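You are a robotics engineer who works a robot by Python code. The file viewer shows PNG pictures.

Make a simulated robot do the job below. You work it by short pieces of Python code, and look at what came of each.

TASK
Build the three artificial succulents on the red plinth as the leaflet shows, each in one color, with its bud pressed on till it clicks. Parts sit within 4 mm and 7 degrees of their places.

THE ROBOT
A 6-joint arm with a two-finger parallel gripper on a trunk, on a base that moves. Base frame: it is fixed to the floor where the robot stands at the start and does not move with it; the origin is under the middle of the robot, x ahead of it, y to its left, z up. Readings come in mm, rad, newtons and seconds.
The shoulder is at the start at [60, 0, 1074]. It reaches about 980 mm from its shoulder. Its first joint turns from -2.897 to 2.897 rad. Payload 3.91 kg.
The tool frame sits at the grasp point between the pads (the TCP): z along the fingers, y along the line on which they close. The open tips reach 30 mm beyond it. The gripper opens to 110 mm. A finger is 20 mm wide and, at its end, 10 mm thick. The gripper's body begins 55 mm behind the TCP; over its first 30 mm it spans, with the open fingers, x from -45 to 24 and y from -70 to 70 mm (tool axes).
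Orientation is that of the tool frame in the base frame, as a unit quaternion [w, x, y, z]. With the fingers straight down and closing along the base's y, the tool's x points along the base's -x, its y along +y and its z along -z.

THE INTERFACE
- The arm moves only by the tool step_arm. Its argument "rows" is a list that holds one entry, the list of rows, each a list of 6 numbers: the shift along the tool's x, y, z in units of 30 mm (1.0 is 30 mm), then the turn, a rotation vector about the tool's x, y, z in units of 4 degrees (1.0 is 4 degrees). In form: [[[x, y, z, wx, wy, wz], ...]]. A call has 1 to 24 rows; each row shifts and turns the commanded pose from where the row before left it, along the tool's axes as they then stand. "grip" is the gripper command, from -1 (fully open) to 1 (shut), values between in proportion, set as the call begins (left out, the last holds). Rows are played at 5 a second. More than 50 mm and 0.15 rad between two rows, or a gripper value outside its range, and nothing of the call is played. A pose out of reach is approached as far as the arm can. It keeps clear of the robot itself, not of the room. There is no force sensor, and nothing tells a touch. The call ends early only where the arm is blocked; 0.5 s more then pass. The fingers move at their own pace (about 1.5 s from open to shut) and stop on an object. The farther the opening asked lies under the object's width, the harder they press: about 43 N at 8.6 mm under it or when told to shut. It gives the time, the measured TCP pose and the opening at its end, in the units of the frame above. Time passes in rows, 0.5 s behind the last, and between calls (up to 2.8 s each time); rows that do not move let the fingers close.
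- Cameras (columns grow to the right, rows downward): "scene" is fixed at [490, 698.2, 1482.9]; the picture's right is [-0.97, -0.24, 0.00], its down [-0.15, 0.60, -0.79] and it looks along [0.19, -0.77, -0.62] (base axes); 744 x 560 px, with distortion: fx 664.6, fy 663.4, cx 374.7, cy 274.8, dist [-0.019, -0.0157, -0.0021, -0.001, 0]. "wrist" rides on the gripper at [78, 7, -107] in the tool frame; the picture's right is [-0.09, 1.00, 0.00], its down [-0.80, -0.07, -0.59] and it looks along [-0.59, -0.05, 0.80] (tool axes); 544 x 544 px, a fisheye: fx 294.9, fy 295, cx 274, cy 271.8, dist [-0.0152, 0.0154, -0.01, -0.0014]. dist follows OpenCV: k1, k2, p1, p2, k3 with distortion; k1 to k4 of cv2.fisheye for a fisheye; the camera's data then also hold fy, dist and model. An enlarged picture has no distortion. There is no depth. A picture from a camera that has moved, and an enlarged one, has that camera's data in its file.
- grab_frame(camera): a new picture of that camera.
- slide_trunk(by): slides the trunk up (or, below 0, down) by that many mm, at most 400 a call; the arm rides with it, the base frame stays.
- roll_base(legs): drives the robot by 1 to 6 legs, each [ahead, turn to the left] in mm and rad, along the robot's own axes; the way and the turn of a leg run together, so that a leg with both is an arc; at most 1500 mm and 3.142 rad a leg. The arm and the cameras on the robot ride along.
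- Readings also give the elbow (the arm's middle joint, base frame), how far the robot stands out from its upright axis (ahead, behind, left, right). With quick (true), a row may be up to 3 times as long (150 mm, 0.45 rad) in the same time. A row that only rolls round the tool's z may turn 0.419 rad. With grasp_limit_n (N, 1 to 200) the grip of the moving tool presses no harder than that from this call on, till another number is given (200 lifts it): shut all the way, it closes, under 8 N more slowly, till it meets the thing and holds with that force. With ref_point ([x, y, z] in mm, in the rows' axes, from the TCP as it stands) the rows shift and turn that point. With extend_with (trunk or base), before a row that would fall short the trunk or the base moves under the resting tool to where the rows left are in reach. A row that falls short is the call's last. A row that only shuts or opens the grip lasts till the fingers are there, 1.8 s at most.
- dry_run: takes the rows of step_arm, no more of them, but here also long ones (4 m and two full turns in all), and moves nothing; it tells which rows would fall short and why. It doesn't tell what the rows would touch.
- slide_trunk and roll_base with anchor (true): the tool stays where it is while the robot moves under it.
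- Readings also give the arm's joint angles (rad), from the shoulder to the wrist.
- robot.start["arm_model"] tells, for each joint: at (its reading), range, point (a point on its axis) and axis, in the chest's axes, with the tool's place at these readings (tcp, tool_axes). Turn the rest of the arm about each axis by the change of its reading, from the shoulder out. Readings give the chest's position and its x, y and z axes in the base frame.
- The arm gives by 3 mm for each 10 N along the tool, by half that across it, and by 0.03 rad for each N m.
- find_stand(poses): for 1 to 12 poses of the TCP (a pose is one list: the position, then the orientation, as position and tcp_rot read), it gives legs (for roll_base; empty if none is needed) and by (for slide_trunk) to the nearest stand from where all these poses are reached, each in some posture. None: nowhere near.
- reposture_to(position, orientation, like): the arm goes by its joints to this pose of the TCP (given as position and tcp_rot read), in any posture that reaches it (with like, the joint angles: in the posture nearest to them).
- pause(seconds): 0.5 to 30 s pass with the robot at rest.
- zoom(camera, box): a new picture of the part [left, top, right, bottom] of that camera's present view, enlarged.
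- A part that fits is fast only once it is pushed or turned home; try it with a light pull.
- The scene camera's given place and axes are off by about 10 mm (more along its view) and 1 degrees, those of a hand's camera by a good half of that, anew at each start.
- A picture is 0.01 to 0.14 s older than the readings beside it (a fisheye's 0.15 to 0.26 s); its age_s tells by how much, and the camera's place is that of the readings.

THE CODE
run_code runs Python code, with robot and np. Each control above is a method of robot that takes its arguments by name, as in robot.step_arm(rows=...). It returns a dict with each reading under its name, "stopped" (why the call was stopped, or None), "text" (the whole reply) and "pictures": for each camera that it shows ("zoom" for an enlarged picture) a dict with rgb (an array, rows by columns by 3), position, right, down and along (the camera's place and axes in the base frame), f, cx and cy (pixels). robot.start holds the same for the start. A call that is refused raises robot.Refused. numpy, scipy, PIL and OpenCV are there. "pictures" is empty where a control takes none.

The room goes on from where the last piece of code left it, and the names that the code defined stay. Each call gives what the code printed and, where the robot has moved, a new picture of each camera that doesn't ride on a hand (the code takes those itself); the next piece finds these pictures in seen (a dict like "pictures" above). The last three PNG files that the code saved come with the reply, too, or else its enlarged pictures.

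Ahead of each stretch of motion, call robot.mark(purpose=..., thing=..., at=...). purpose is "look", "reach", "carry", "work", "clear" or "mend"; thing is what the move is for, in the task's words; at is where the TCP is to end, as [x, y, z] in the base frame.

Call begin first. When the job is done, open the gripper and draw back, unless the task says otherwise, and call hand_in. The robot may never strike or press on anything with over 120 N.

Request:
begin()

```text
The code runs in /workdir/runs/start0.
time: 0.0
position: [277.0, -381.0, 1067.6]
tcp_rot: [0.001, 0.0, 1.0, -0.001]
width: 109.9
joint angles: [1.052, 0.201, 0.0, 1.995, 0.0, 0.946, -1.052]
elbow: [116.3, -100.0, 1459.4]
trunk travel left (down, up): [-499.0, 111.0]
robot x, y, heading: [2.1, -3.6, 0.001]
stands out: [333.0, 260.0, 263.0, 451.0]
chest position: [-1.1, 0.1, 1074.7]
chest axes: [[1.0, 0.0, 0.0], [0.0, 1.0, 0.0], [0.0, 0.0, 1.0]]
at 0 s; pictures: scene
```

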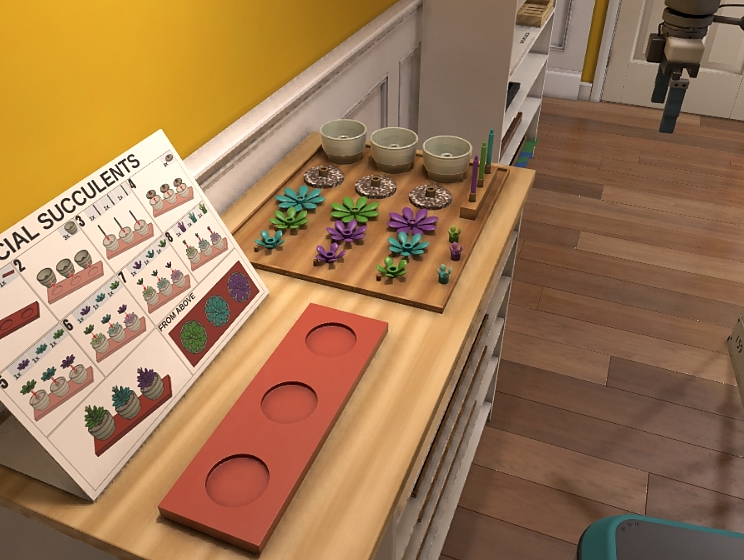

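```python
from PIL import Image
import cv2, json
print(robot.start.keys())
print(robot.start['arm_model'])
for k,v in robot.start['pictures']['scene'].items():
    if k!='rgb': print(k,v)
z=robot.zoom(camera='scene',box=[0,120,280,500])
print(z['text'])
for k,v in z['pictures']['zoom'].items():
    if k!='rgb': print(k,v)
print(z['pictures']['zoom']['rgb'].shape)
z2=robot.zoom(camera='scene',box=[230,100,530,320])
```

```text
dict_keys(['stopped', 'text', 'time', 'position', 'tcp_rot', 'width', 'joint angles', 'elbow', 'trunk travel left (down, up)', 'robot x, y, heading', 'stands out', 'chest position', 'chest axes', 'pictures', 'arm_model'])
{'at': [1.05243, 0.20106, 0.0, 1.99456, 0.0, 0.94597, -1.05243], 'range': [[-2.86234, 2.86234], [-1.46608, 2.05949], [0.0, 0.0], [0.03491, 2.56563], [-2.86234, 2.86234], [-2.00713, 2.00713], [-3.00197, 3.00197]], 'point': [[60.0, 0.0, -159.8], [60.0, 0.0, 0.2], [71.8, -20.8, 117.7], [117.9, -101.6, 384.5], [176.4, -204.2, 345.9], [277.5, -381.4, 198.8], [277.5, -381.4, 128.8]], 'axis': [[0.0, 0.0, -1.0], [0.8687, 0.4954, 0.0], [0.0, 0.0, 0.0], [0.8687, 0.4954, 0.0], [0.4018, -0.7045, -0.585], [0.8686, 0.4954, 0.0], [0.0, -0.0001, -1.0]], 'slides': [False, False, False, False, False, False, False], 'tcp': [277.5, -381.4, -6.2], 'tool_axes': [[-1.0, -0.0001, 0.0], [-0.0001, 1.0, -0.0001], [0.0, -0.0001, -1.0]]}
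position [ 490.   698.2 1482.9]
right [-0.9717 -0.2361  0.    ]
down [-0.1455  0.5986 -0.7878]
along [ 0.186  -0.7655 -0.616 ]
f 664.6
cx 374.7
cy 274.8
fy 663.4
dist [-0.019  -0.0157 -0.0021 -0.001   0.    ]
model radial
age_s 0.022
1.47 times; it has an f, cx and cy of its own
position [ 490.   698.2 1482.9]
right [-0.9717 -0.2361  0.    ]
down [-0.1455  0.5986 -0.7878]
along [ 0.186  -0.7655 -0.616 ]
f 975.3
cx 568.9
cy 228.3
age_s 0.022
(564, 744, 3)
at 0 s; pictures: 002_zoom.png, 003_zoom.png
```

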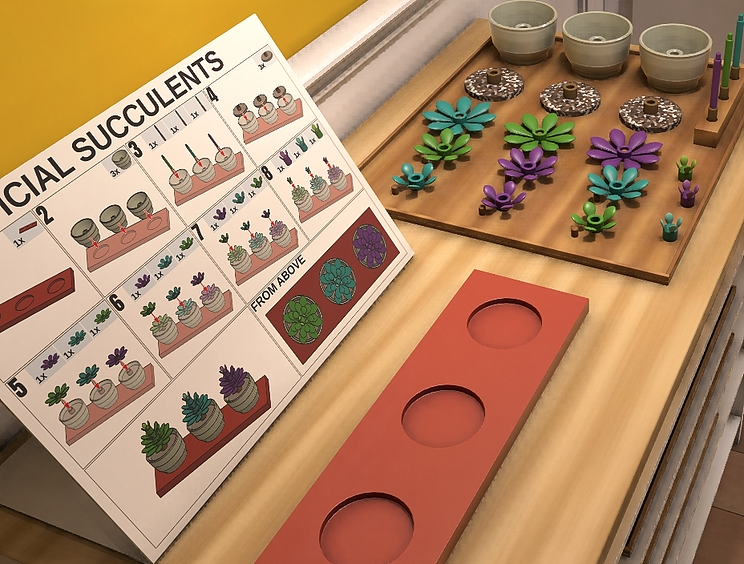

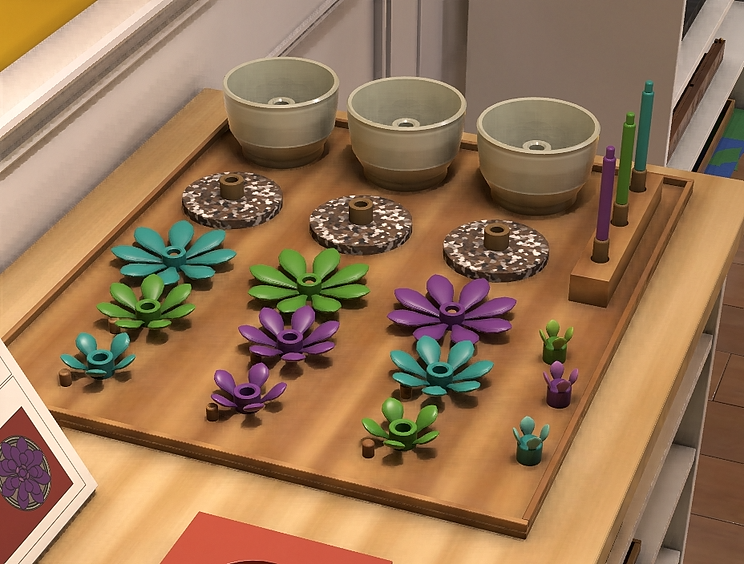

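```python
def zs(box,name=None,cam='scene'):
    z=robot.zoom(camera=cam,box=box)
    p=z['pictures']['zoom']
    if name: Image.fromarray(p['rgb']).save(name)
    return p
a=zs([0,200,140,340]);b=zs([80,130,220,270]);c=zs([0,300,160,460])
```

```text
at 0 s; pictures: 004_zoom.png, 005_zoom.png, 006_zoom.png
```

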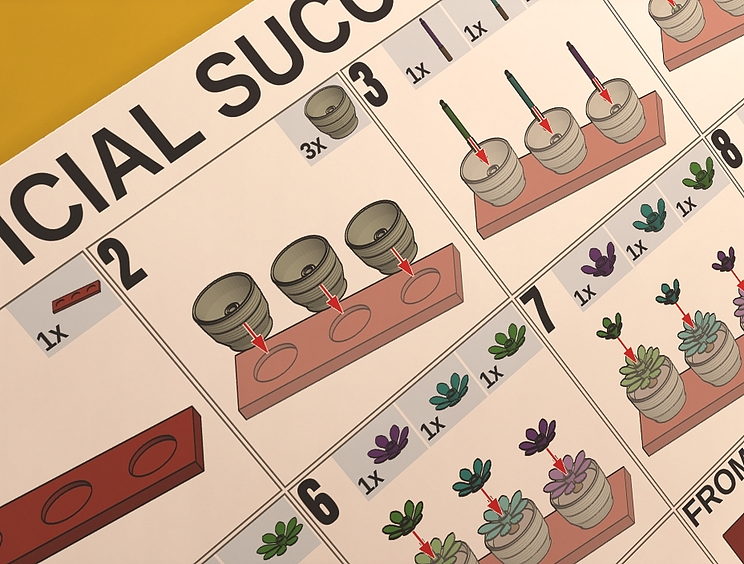

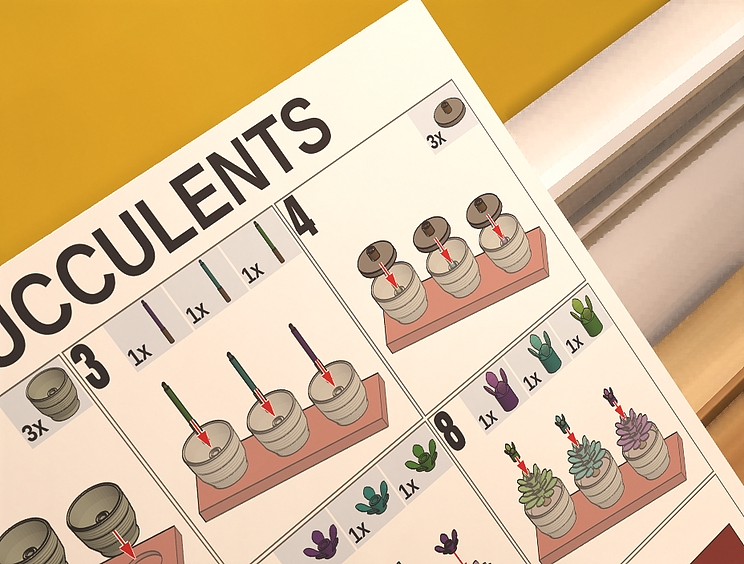

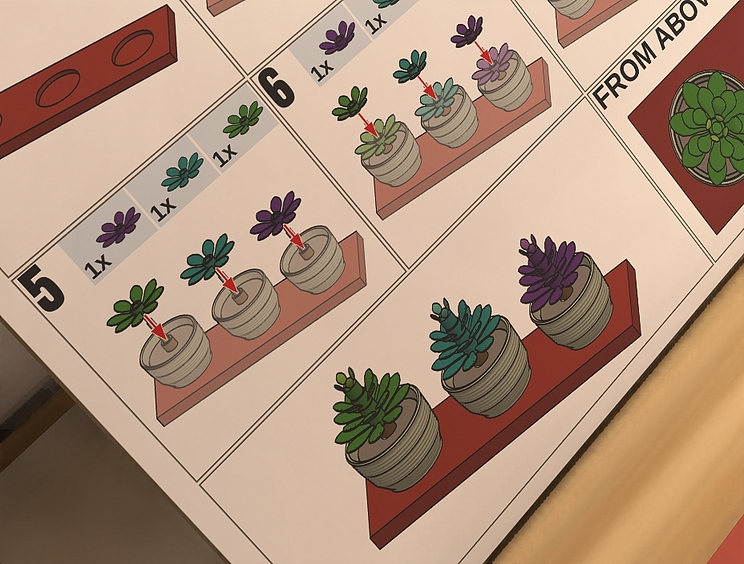

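```python
a=zs([120,195,245,320]);b=zs([155,255,275,375]);c=zs([65,345,190,470])
```

```text
at 0 s; pictures: 007_zoom.png, 008_zoom.png, 009_zoom.png
```

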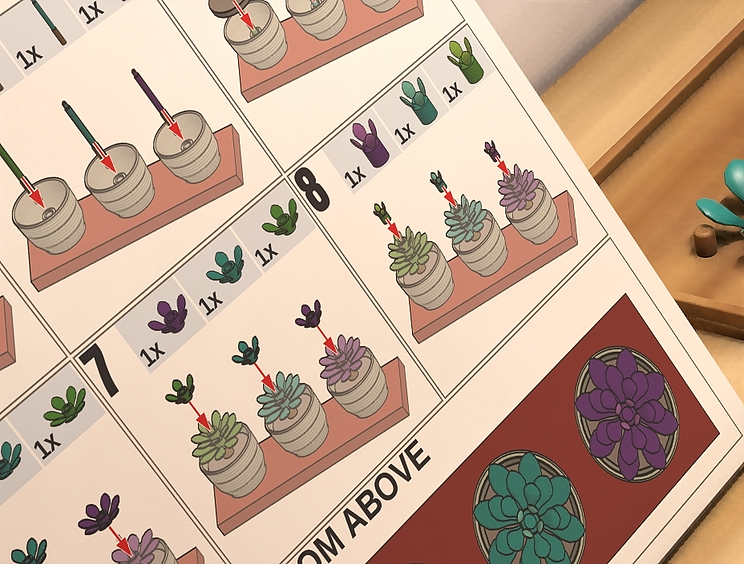

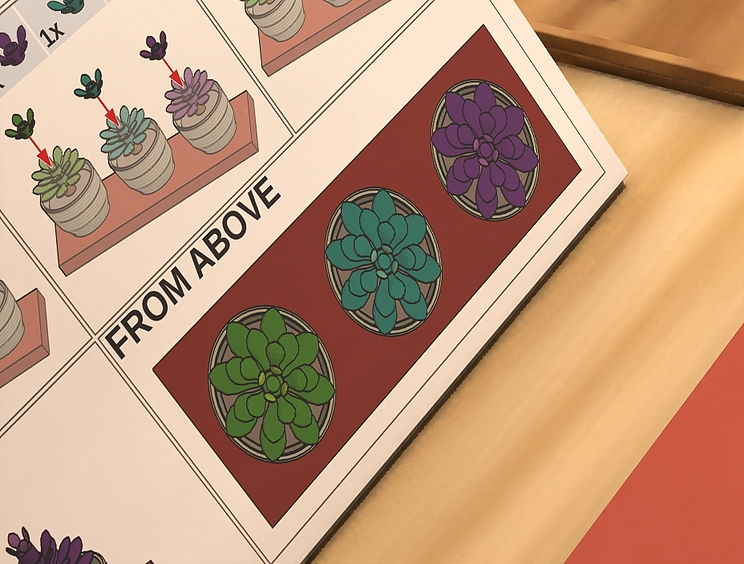

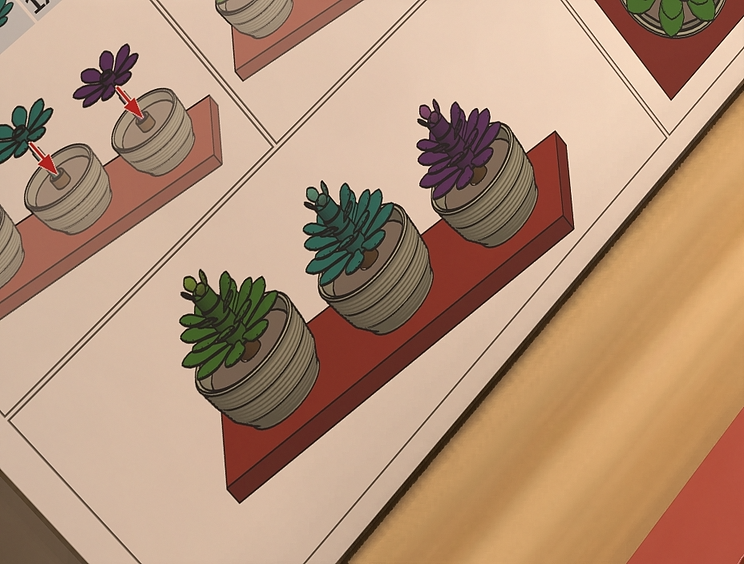

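```python
def ray(p,u,v):
    # p: picture dict
    if p.get('model') is None:
        x=(u-p['cx'])/p['f']; y=(v-p['cy'])/p['f']
    else:
        K=np.array([[p['f'],0,p['cx']],[0,p['fy'],p['cy']],[0,0,1]],float)
        pt=np.array([[[u,v]]],float)
        if p['model']=='radial':
            x,y=cv2.undistortPoints(pt,K,np.array(p['dist'],float))[0,0]
        else:
            x,y=cv2.fisheye.undistortPoints(pt,K,np.array(p['dist'],float)[:4])[0,0]
    d=np.array(p['right'])*x+np.array(p['down'])*y+np.array(p['along'])
    return d/np.linalg.norm(d)
def hit(p,u,v,z):
    d=ray(p,u,v); o=np.array(p['position'],float)
    return o+d*(z-o[2])/d[2]
def proj(p,P):
    P=np.atleast_2d(np.array(P,float))-np.array(p['position'],float)
    R=np.array([p['right'],p['down'],p['along']],float)
    c=P@R.T
    if p.get('model') is None:
        return np.c_[p['cx']+p['f']*c[:,0]/c[:,2],p['cy']+p['f']*c[:,1]/c[:,2]]
    K=np.array([[p['f'],0,p['cx']],[0,p['fy'],p['cy']],[0,0,1]],float)
    if p['model']=='radial':
        return cv2.projectPoints(c,np.zeros(3),np.zeros(3),K,np.array(p['dist'],float))[0][:,0]
    return cv2.fisheye.projectPoints(c[None],np.zeros(3),np.zeros(3),K,np.array(p['dist'],float)[:4])[0][0]
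print({k:v for k,v in b.items() if k!='rgb'})
# plinth picture corners
src=np.float32([[153,368],[485,25],[582,169],[273,528]])
W,H=1500,470
M=cv2.getPerspectiveTransform(src,np.float32([[0,0],[W,0],[W,H],[0,H]])+30)
out=cv2.warpPerspective(b['rgb'],M,(W+60,H+60),flags=cv2.INTER_CUBIC)
Image.fromarray(out).save('above.png')
```

```text
{'position': array([ 490. ,  698.2, 1482.9]), 'right': array([-0.9717, -0.2361,  0.    ]), 'down': array([-0.1455,  0.5986, -0.7878]), 'along': array([ 0.186 , -0.7655, -0.616 ]), 'f': 3108.8, 'cx': 1120.2, 'cy': 92.5, 'age_s': 0.022}
at 0 s; pictures: above.png
```

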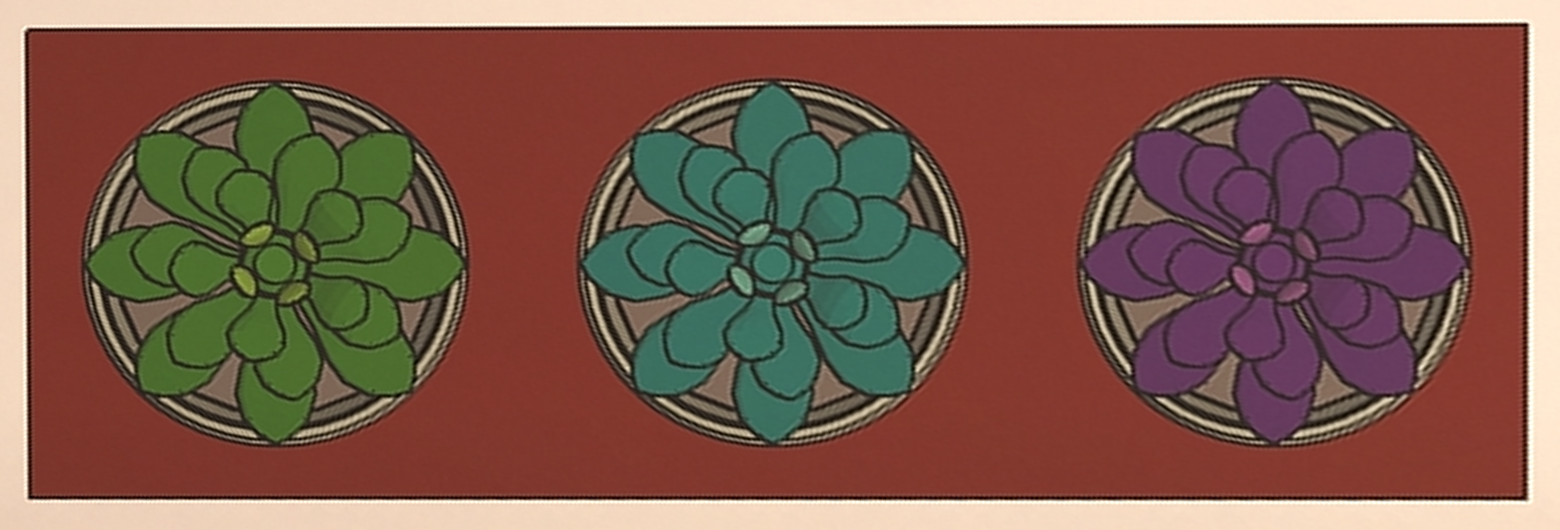

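```python
a=zs([245,175,369,268]);b2=zs([305,185,429,278]);c=zs([365,195,489,288])
```

```text
at 0 s; pictures: 010_zoom.png, 011_zoom.png, 012_zoom.png
```

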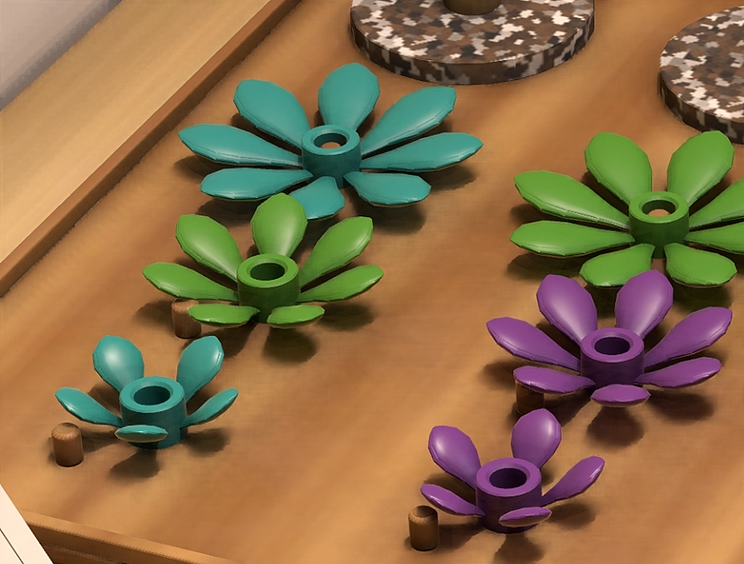

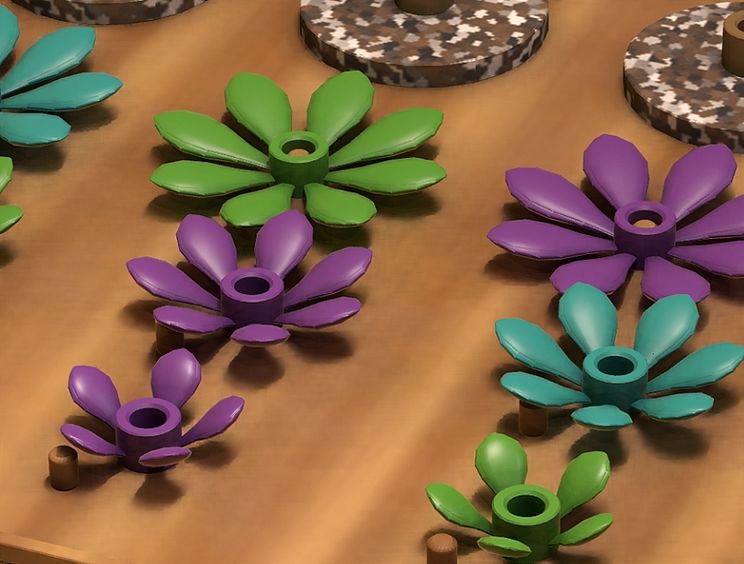

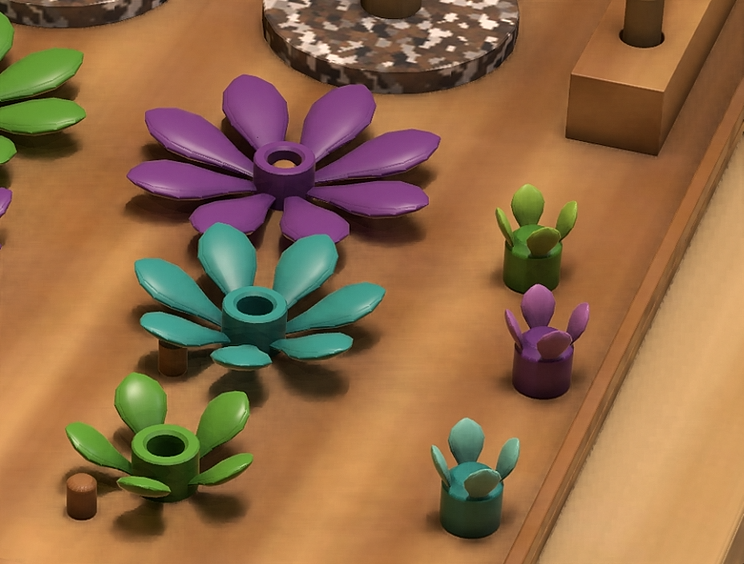

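```python
a=zs([295,110,419,203]);b2=zs([395,120,519,220]);c=zs([150,290,400,560])
```

```text
at 0 s; pictures: 013_zoom.png, 014_zoom.png, 015_zoom.png
```

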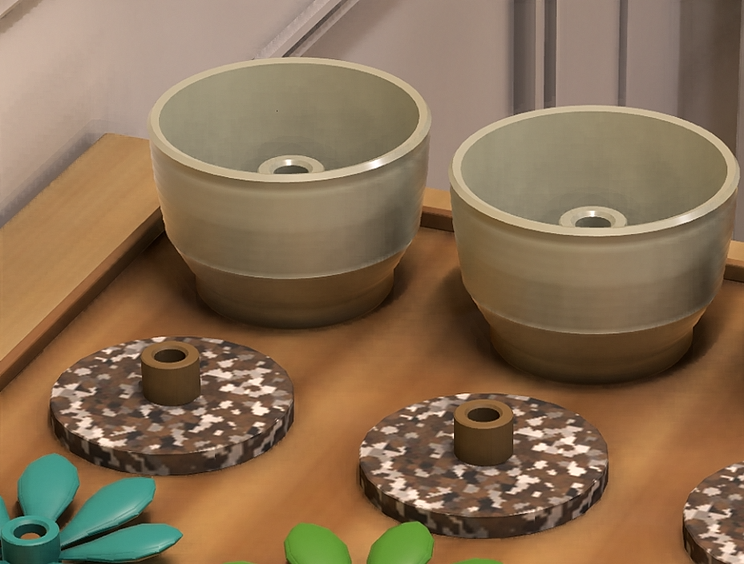

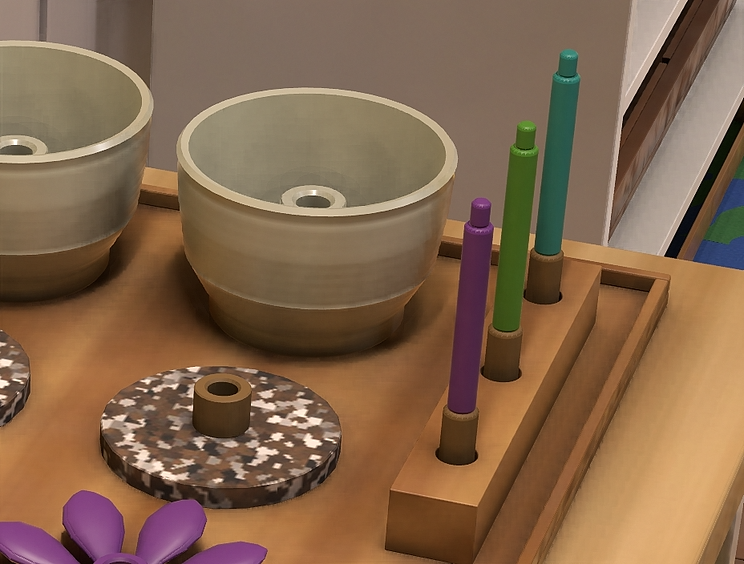

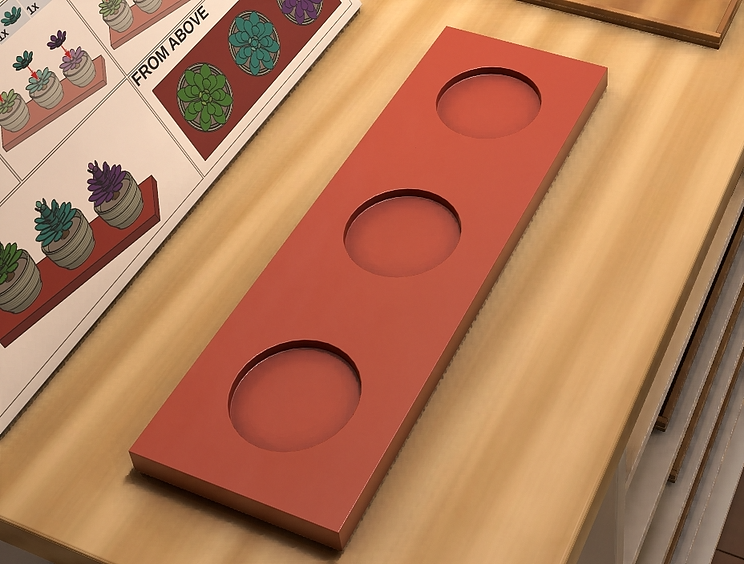

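```python
g=robot.grab_frame(camera='wrist')
w0=g['pictures']['wrist']
print({k:v for k,v in w0.items() if k!='rgb'})
Image.fromarray(w0['rgb']).resize((1088,1088),Image.LANCZOS).save('w0.png')
s0=robot.start['pictures']['scene']
print(g['text'])
```

```text
{'position': array([ 199.8, -374.9, 1173.8]), 'right': array([8.840e-02, 9.961e-01, 7.000e-04]), 'down': array([ 0.8008, -0.0715,  0.5945]), 'along': array([ 0.5922, -0.0521, -0.804 ]), 'f': 294.9, 'cx': 274.0, 'cy': 271.8, 'fy': 295.0, 'dist': array([-0.0152,  0.0154, -0.01  , -0.0014]), 'model': 'fisheye', 'age_s': 0.21}
taken
at 0 s; pictures: w0.png
```

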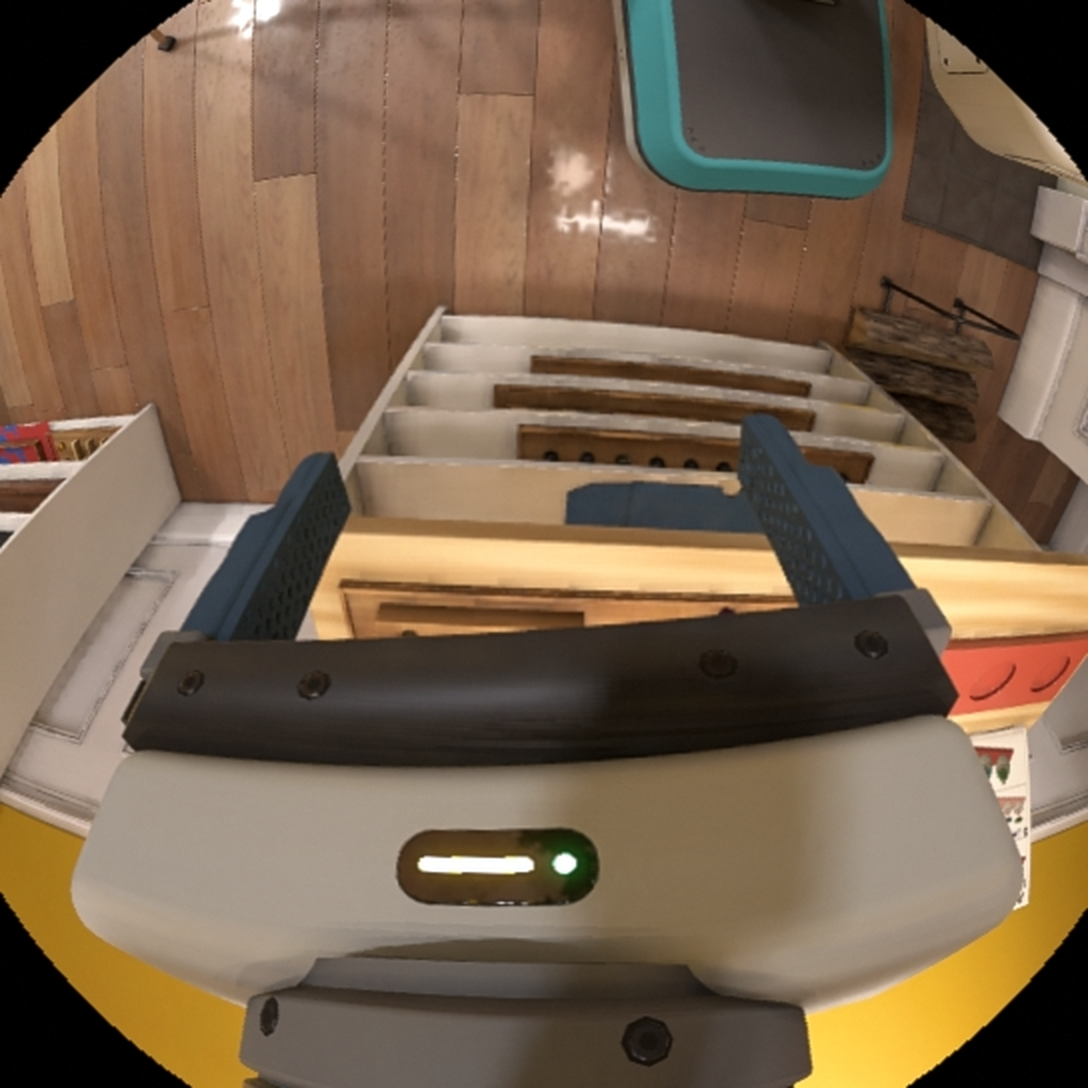

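```python
wa=zs([140,250,240,330],cam='wrist'); wb=zs([450,280,544,380],cam='wrist'); sa=zs([450,130,574,223])
for p in (wa,wb,sa): print({k:v for k,v in p.items() if k!='rgb'},p['rgb'].shape)
```

```text
{'position': array([ 199.8, -374.9, 1173.8]), 'right': array([8.840e-02, 9.961e-01, 7.000e-04]), 'down': array([ 0.8008, -0.0715,  0.5945]), 'along': array([ 0.5922, -0.0521, -0.804 ]), 'f': 1427.4, 'cx': 709.6, 'cy': 174.8, 'age_s': 0.21} (544, 544, 3)
{'position': array([ 199.8, -374.9, 1173.8]), 'right': array([8.840e-02, 9.961e-01, 7.000e-04]), 'down': array([ 0.8008, -0.0715,  0.5945]), 'along': array([ 0.5922, -0.0521, -0.804 ]), 'f': 721.4, 'cx': -493.0, 'cy': 52.7, 'age_s': 0.21} (544, 544, 3)
{'position': array([ 490. ,  698.2, 1482.9]), 'right': array([-0.9717, -0.2361,  0.    ]), 'down': array([-0.1455,  0.5986, -0.7878]), 'along': array([ 0.186 , -0.7655, -0.616 ]), 'f': 3968.9, 'cx': -450.2, 'cy': 870.7, 'age_s': 0.022} (564, 744, 3)
at 0 s; pictures: 017_zoom.png, 018_zoom.png, 019_zoom.png
```

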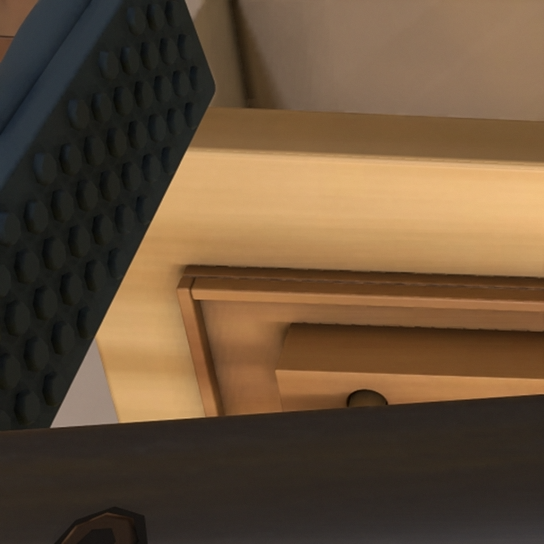

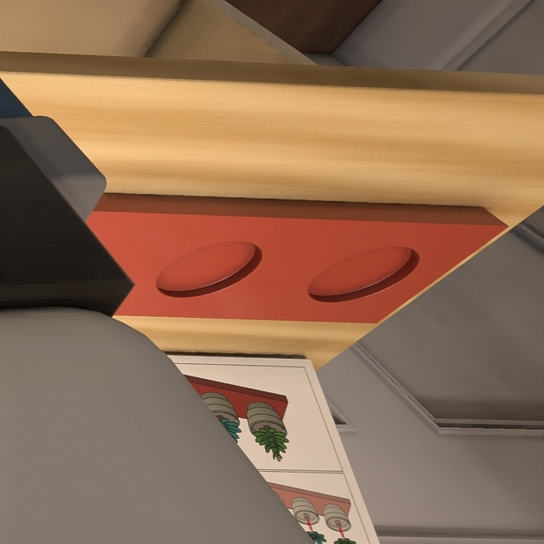

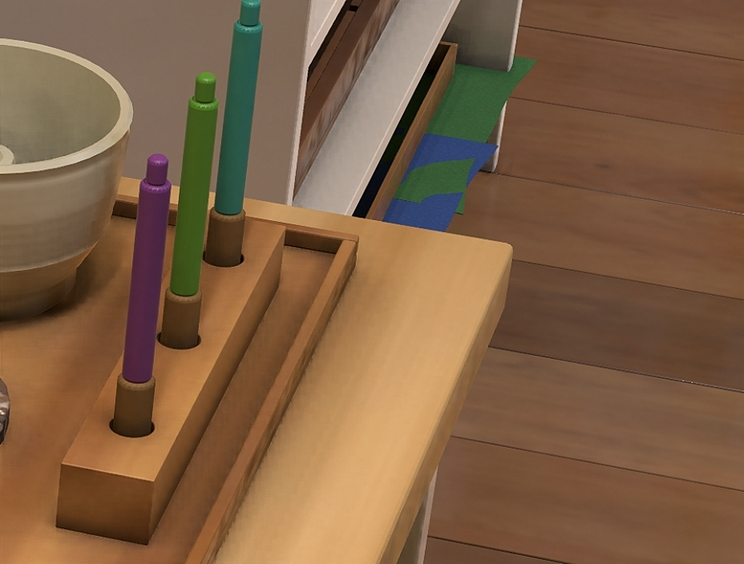

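```python
def tri(obs):
    A=np.zeros((3,3));B=np.zeros(3)
    for p,u,v in obs:
        d=ray(p,u,v);o=np.array(p['position'],float);Q=np.eye(3)-np.outer(d,d);A+=Q;B+=Q@o
    X=np.linalg.solve(A,B)
    r=[np.linalg.norm(np.cross(X-p['position'],ray(p,u,v))) for p,u,v in obs]
    return X.round(1),np.round(r,1)
print('tray corner',tri([(wa,177,289),(sa,358,237)]))
print('rack corner',tri([(wa,275,369),(sa,285,225)]))
print('plinth corner',tri([(wb,507,226),(c,339,532)]))
print('plinth corner',tri([(wb,377,323),(c,129,451)]))
print('pocket',tri([(wb,363,274),(c,295,396)]))
print('pocket',tri([(wb,209,269),(c,402,233)]))
```

```text
tray corner (array([ 508.5, -587.8,  793.2]), array([4.1, 4.1]))
rack corner (array([ 533. , -555.1,  811.7]), array([3.5, 3.5]))
plinth corner (array([703.5, 353.9, 806.9]), array([0.3, 0.3]))
plinth corner (array([833.4, 336.6, 806.1]), array([0.4, 0.4]))
pocket (array([758.6, 281.7, 805.9]), array([0.1, 0.1]))
pocket (array([739.9, 152. , 806.1]), array([0.1, 0.1]))
at 0 s; pictures: none, as the robot has not moved
```

```python
def ortho(p,x0,x1,y0,y1,z,s=1.0,grid=50):
    # picture: up=+x, left=+y
    H=int((x1-x0)*s);W=int((y1-y0)*s)
    X=x1-(np.arange(H)+.5)/s;Y=y1-(np.arange(W)+.5)/s
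    XX,YY=np.meshgrid(X,Y,indexing='ij')
    uv=proj(p,np.c_[XX.ravel(),YY.ravel(),np.full(XX.size,z)]).astype(np.float32)
    im=cv2.remap(p['rgb'],uv[:,0].reshape(H,W),uv[:,1].reshape(H,W),cv2.INTER_CUBIC)
    im=np.ascontiguousarray(im)
    if grid:
        for x in np.arange(np.ceil(x0/grid)*grid,x1,grid):
            r=int((x1-x)*s);cv2.line(im,(0,r),(12,r),(255,255,255),1);cv2.putText(im,str(int(x)),(14,r+4),0,0.4,(255,255,255),1)
            for y in np.arange(np.ceil(y0/grid)*grid,y1,grid):
                cv2.circle(im,(int((y1-y)*s),r),1,(255,255,255),-1)
        for y in np.arange(np.ceil(y0/grid)*grid,y1,grid):
            cc=int((y1-y)*s);cv2.putText(im,str(int(y)),(cc-12,12),0,0.4,(255,255,255),1)
    return im
Image.fromarray(ortho(s0,400,1150,-750,500,790,1.2)).save('o.png')
```

```text
at 0 s; pictures: o.png
```

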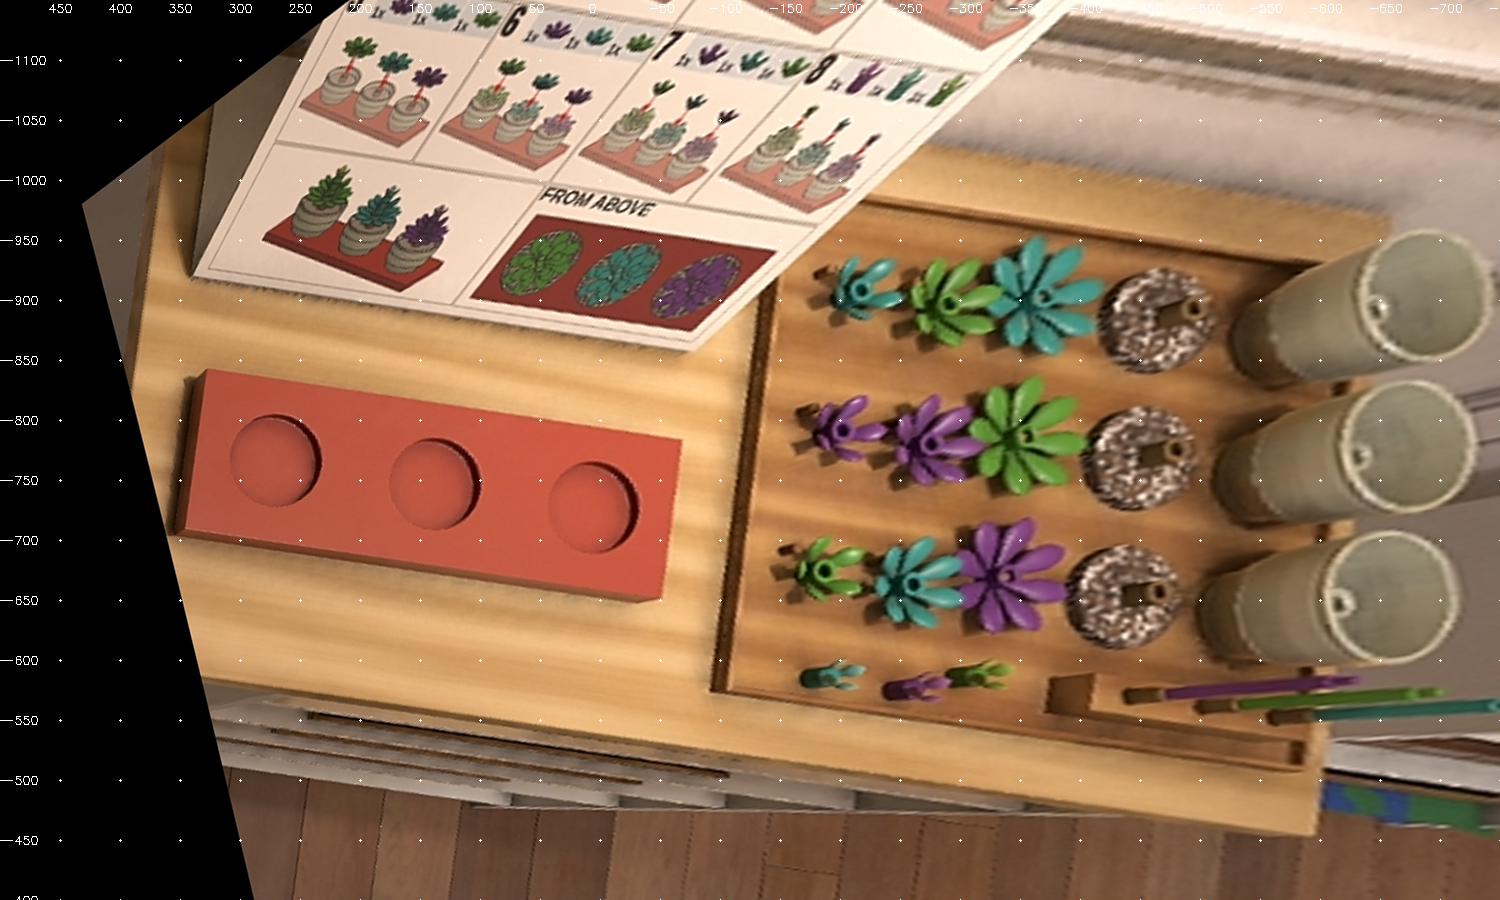

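```python
for n,(u,v) in dict(shelfR=(443,305),shelfL=(830,343),leg=(165,45),book=(180,503),book2=(155,403),rack=(885,310),hearth=(905,218)).items():
    print(n,hit(w0,u/2,v/2,0).round())
print('base', tri([(w0,345,95),(s0,590,528)]))
for z in (200,250,300,350): print(z,[hit(w0,u/2,v/2,z).round() for u,v in [(760,198),(622,80),(893,110)]])
Image.fromarray(ortho(w0,-900,1000,-1400,900,0,0.5,100)).save('o.png')
```

```text
shelfR [ 451. -609.    0.]
shelfL [575. 213.   0.]
leg [ -289. -1129.     0.]
book [  839. -1434.     0.]
book2 [  546. -1384.     0.]
rack [491. 348.   0.]
hearth [275. 381.   0.]
base (array([ 236. , -152. ,  207.9]), array([6.5, 6.5]))
200 [array([253., -33., 200.]), array([  55., -249.,  200.]), array([ 63., 222., 200.])]
250 [array([250., -51., 250.]), array([  63., -255.,  250.]), array([ 70., 192., 250.])]
300 [array([247., -68., 300.]), array([  70., -262.,  300.]), array([ 77., 161., 300.])]
350 [array([245., -86., 350.]), array([  78., -268.,  350.]), array([ 84., 130., 350.])]
at 0 s; pictures: o.png
```

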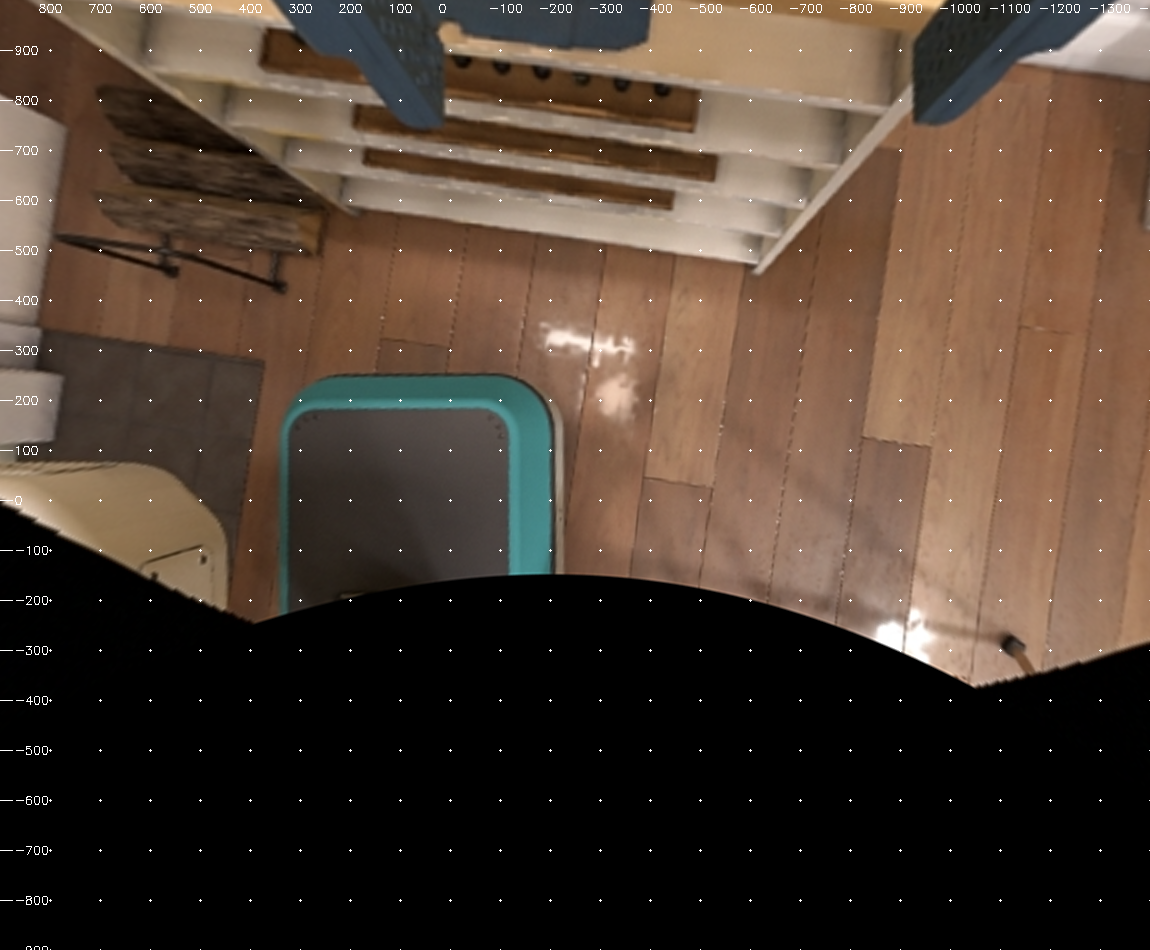

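```python
Z={}
for n,bx in dict(a=[245,175,369,268],b=[305,185,429,278],c=[365,195,489,288],d=[295,110,419,203],e=[395,120,519,220]).items():
    Z[n]=zs(bx)
def zat(p,u,v,xy):
    d=ray(p,u,v);o=p['position'];t=np.dot(np.array(xy[:2])-o[:2],d[:2])/np.dot(d[:2],d[:2]);return o[2]+t*d[2]
def cyl(p,top,wpx,front_bottom,zb=790):
    # top centre pixel, width px, front-bottom pixel at z=zb
    F=hit(p,*front_bottom,zb);d=F-p['position'];depth=d@p['along'];r=wpx/2*depth/p['f']
    h=d[:2]/np.linalg.norm(d[:2]);C=F[:2]+h*r
    return C.round(1),round(2*r,1),round(zat(p,*top,C)-zb,1)
print('small green hub',cyl(Z['c'],(166,443),68,(166,503)))
print('bud teal hub',cyl(Z['c'],(471,478),62,(469,539)))
print('bud tip',cyl(Z['c'],(475,443),62,(469,539)))
print('med purple',cyl(Z['a'],(612,343),64,(612,400)))
print('large purple',cyl(Z['c'],(284,157),62,(284,212)))
print('disc',cyl(Z['e'],(220,428),242,(220,508)),cyl(Z['e'],(223,388),242,(220,508)), 58/242)
print('pot',cyl(Z['e'],(317,151),200,(305,354)),281/200, cyl(Z['e'],(314,199),200,(305,354)))
print('peg',cyl(Z['c'],(82,482),31,(82,520)))
print('rack',hit(Z['e'],386,550,790), zat(Z['e'],389,490,hit(Z['e'],386,550,790)))
C=hit(Z['e'],457,455,814);print('stem',C,[zat(Z['e'],u,v,C) for u,v in [(462,408),(479,226),(481,203)]], 29*((C-Z['e']['position'])@Z['e']['along'])/Z['e']['f'])
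Image.fromarray(cv2.resize(Z['c']['rgb'][340:564,30:290],None,fx=4,fy=4,interpolation=cv2.INTER_CUBIC)).save('t1.png')
Image.fromarray(cv2.resize(Z['c']['rgb'][170:564,400:620],None,fx=3,fy=3,interpolation=cv2.INTER_CUBIC)).save('t2.png')
Image.fromarray(cv2.resize(Z['c']['rgb'][60:400,110:450],None,fx=3,fy=3,interpolation=cv2.INTER_CUBIC)).save('t3.png')
```

```text
small green hub (array([ 669.4, -170. ]), np.float64(19.1), np.float64(13.9))
bud teal hub (array([ 583.3, -173.3]), np.float64(17.2), np.float64(14.7))
bud tip (array([ 583.3, -173.3]), np.float64(17.2), np.float64(27.0))
med purple (array([ 774. , -256.5]), np.float64(19.3), np.float64(14.2))
large purple (array([ 664.9, -320.5]), np.float64(19.2), np.float64(14.0))
disc (array([ 649. , -427.4]), np.float64(83.2), np.float64(6.7)) (array([ 649. , -427.4]), np.float64(83.2), np.float64(22.9)) 0.2396694214876033
pot (array([ 635.2, -532.9]), np.float64(73.1), np.float64(63.2)) 1.405 (array([ 635.2, -532.9]), np.float64(73.1), np.float64(43.8))
peg (array([ 689.6, -151.9]), np.float64(8.7), np.float64(10.1))
rack [ 584.07517819 -373.43341763  790.        ] 813.7572271094459
stem [ 565.57293233 -400.45724418  814.        ] [np.float64(832.4188565947536), np.float64(900.6668987645502), np.float64(908.96436242107)] 9.822644076236747
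at 0 s; pictures: t1.png, t2.png, t3.png
```

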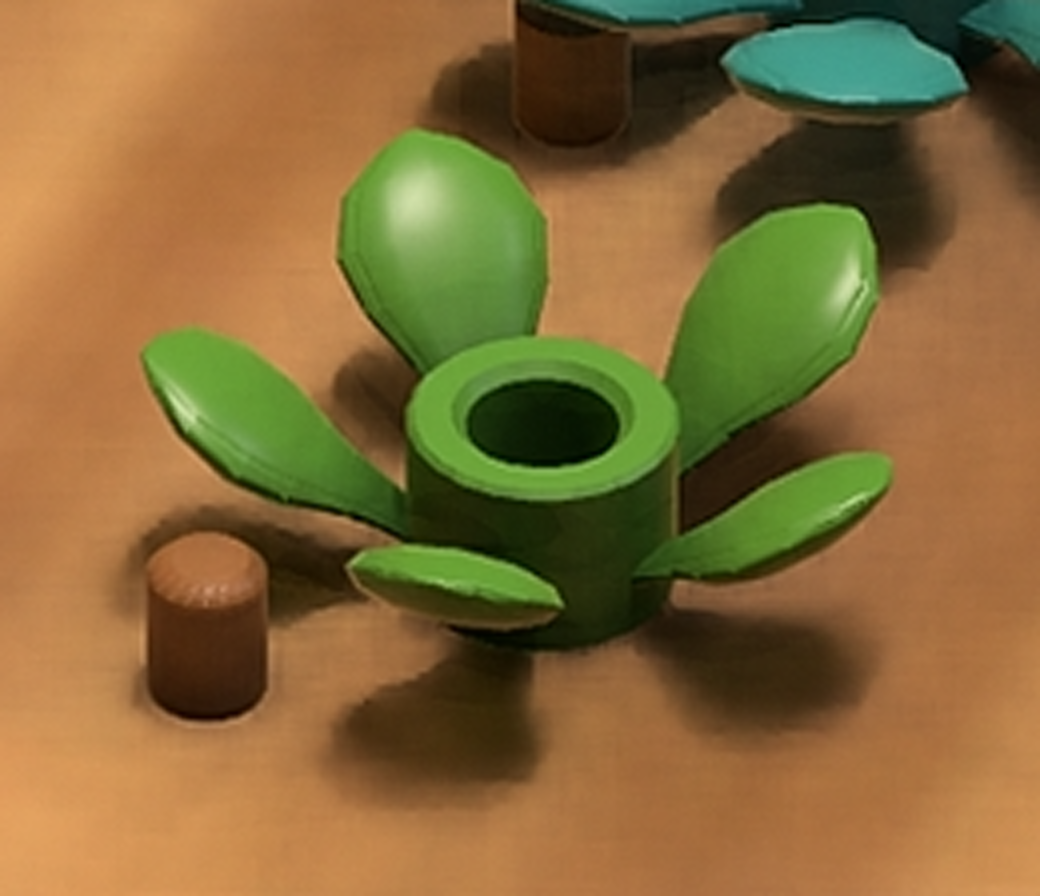

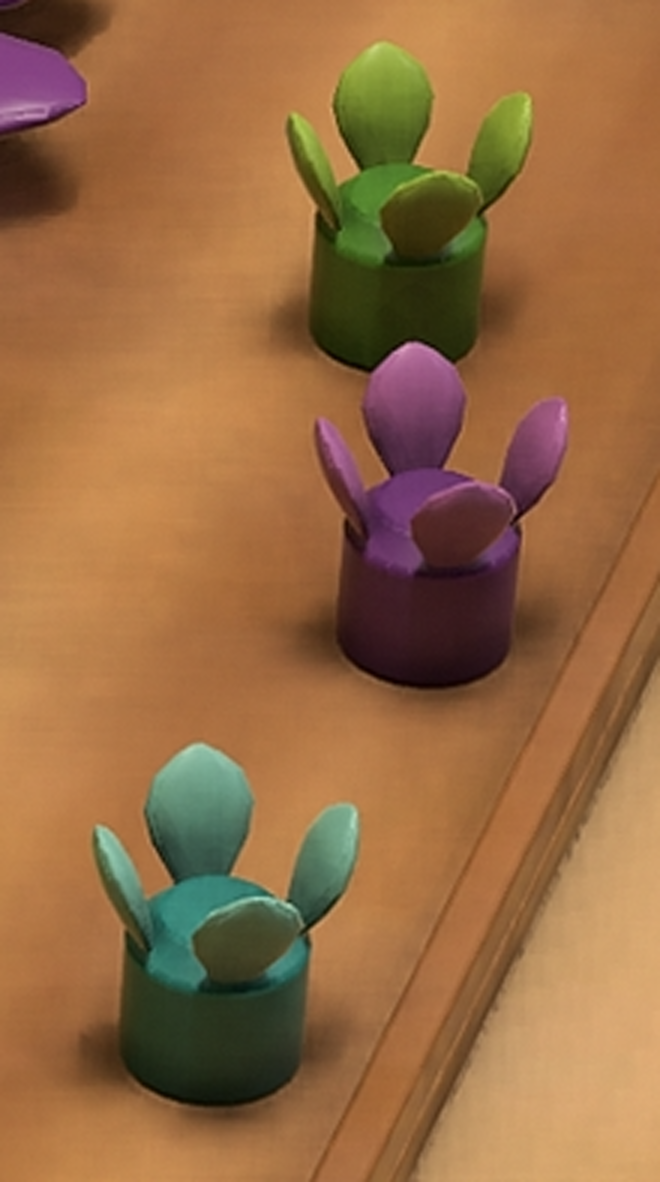

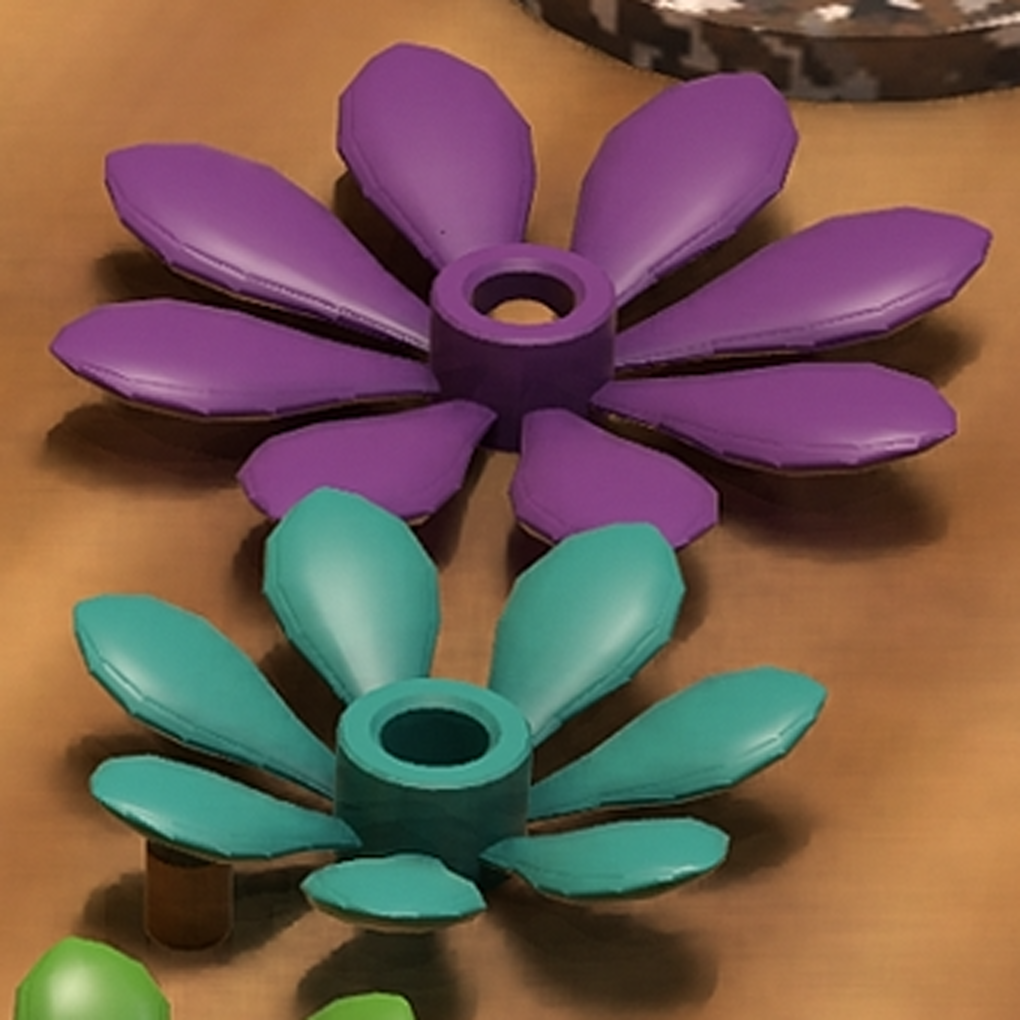

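```python
from scipy.optimize import least_squares
def fit_tips(p,pts,n,C,zb=790,r0=30,idx=None):
    pts=np.array(pts,float);idx=np.arange(len(pts)) if idx is None else np.array(idx)
    best=None
    for ph in np.arange(0,360,30):
      for sg in (1,-1):
        def f(q):
            a=np.radians(q[2])+sg*idx*2*np.pi/n
            return (proj(p,np.c_[C[0]+q[0]*np.cos(a),C[1]+q[0]*np.sin(a),np.full(len(a),zb+q[1])])-pts).ravel()
        r=least_squares(f,[r0,15,ph])
        if r.x[0]>0 and (best is None or r.cost<best.cost): best=r
    return best.x[0].round(1),best.x[1].round(1),(best.x[2]%(360/n)).round(1),np.sqrt(2*best.cost/len(pts)).round(1)
p=Z['c']
Cs=hit(p,30+543/4,340+418/4,804);Cm=hit(p,110+434/3,60+732/3,804);Cl=hit(p,110+523/3,60+294/3,804)
print(Cs,Cm,Cl)
print(fit_tips(p,np.array([(150,340),(410,132),(860,212),(890,462),(440,590)])/4+[30,340],5,Cs))
print(fit_tips(p,np.array([(80,605),(320,490),(655,527),(826,688),(722,850),(395,910),(95,785)])/3+[110,60],7,Cm))
print(fit_tips(p,np.array([(50,350),(108,155),(395,45),(757,78),(990,235),(955,425)])/3+[110,60],8,Cl))
Cb=hit(p,471,478,804.7)
print(fit_tips(p,np.array([(97,827),(198,744),(350,804),(258,900)])/3+[400,170],4,Cb))
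# leaflet from above: make it isotropic and enlarge
im=cv2.resize(out[60:470,60:490],None,fx=2.5*368/384,fy=2.5,interpolation=cv2.INTER_CUBIC)
Image.fromarray(im).save('t1.png')
```

```text
[ 669.65263853 -169.12628054  804.        ] [ 658.88964017 -241.48213861  804.        ] [ 665.38531971 -319.81682461  804.        ]
(np.float64(27.7), np.float64(20.4), np.float64(15.2), np.float64(3.7))
(np.float64(37.6), np.float64(19.0), np.float64(42.2), np.float64(4.5))
(np.float64(49.8), np.float64(14.2), np.float64(26.7), np.float64(2.1))
(np.float64(11.9), np.float64(27.0), np.float64(22.2), np.float64(1.9))
at 0 s; pictures: t1.png
```

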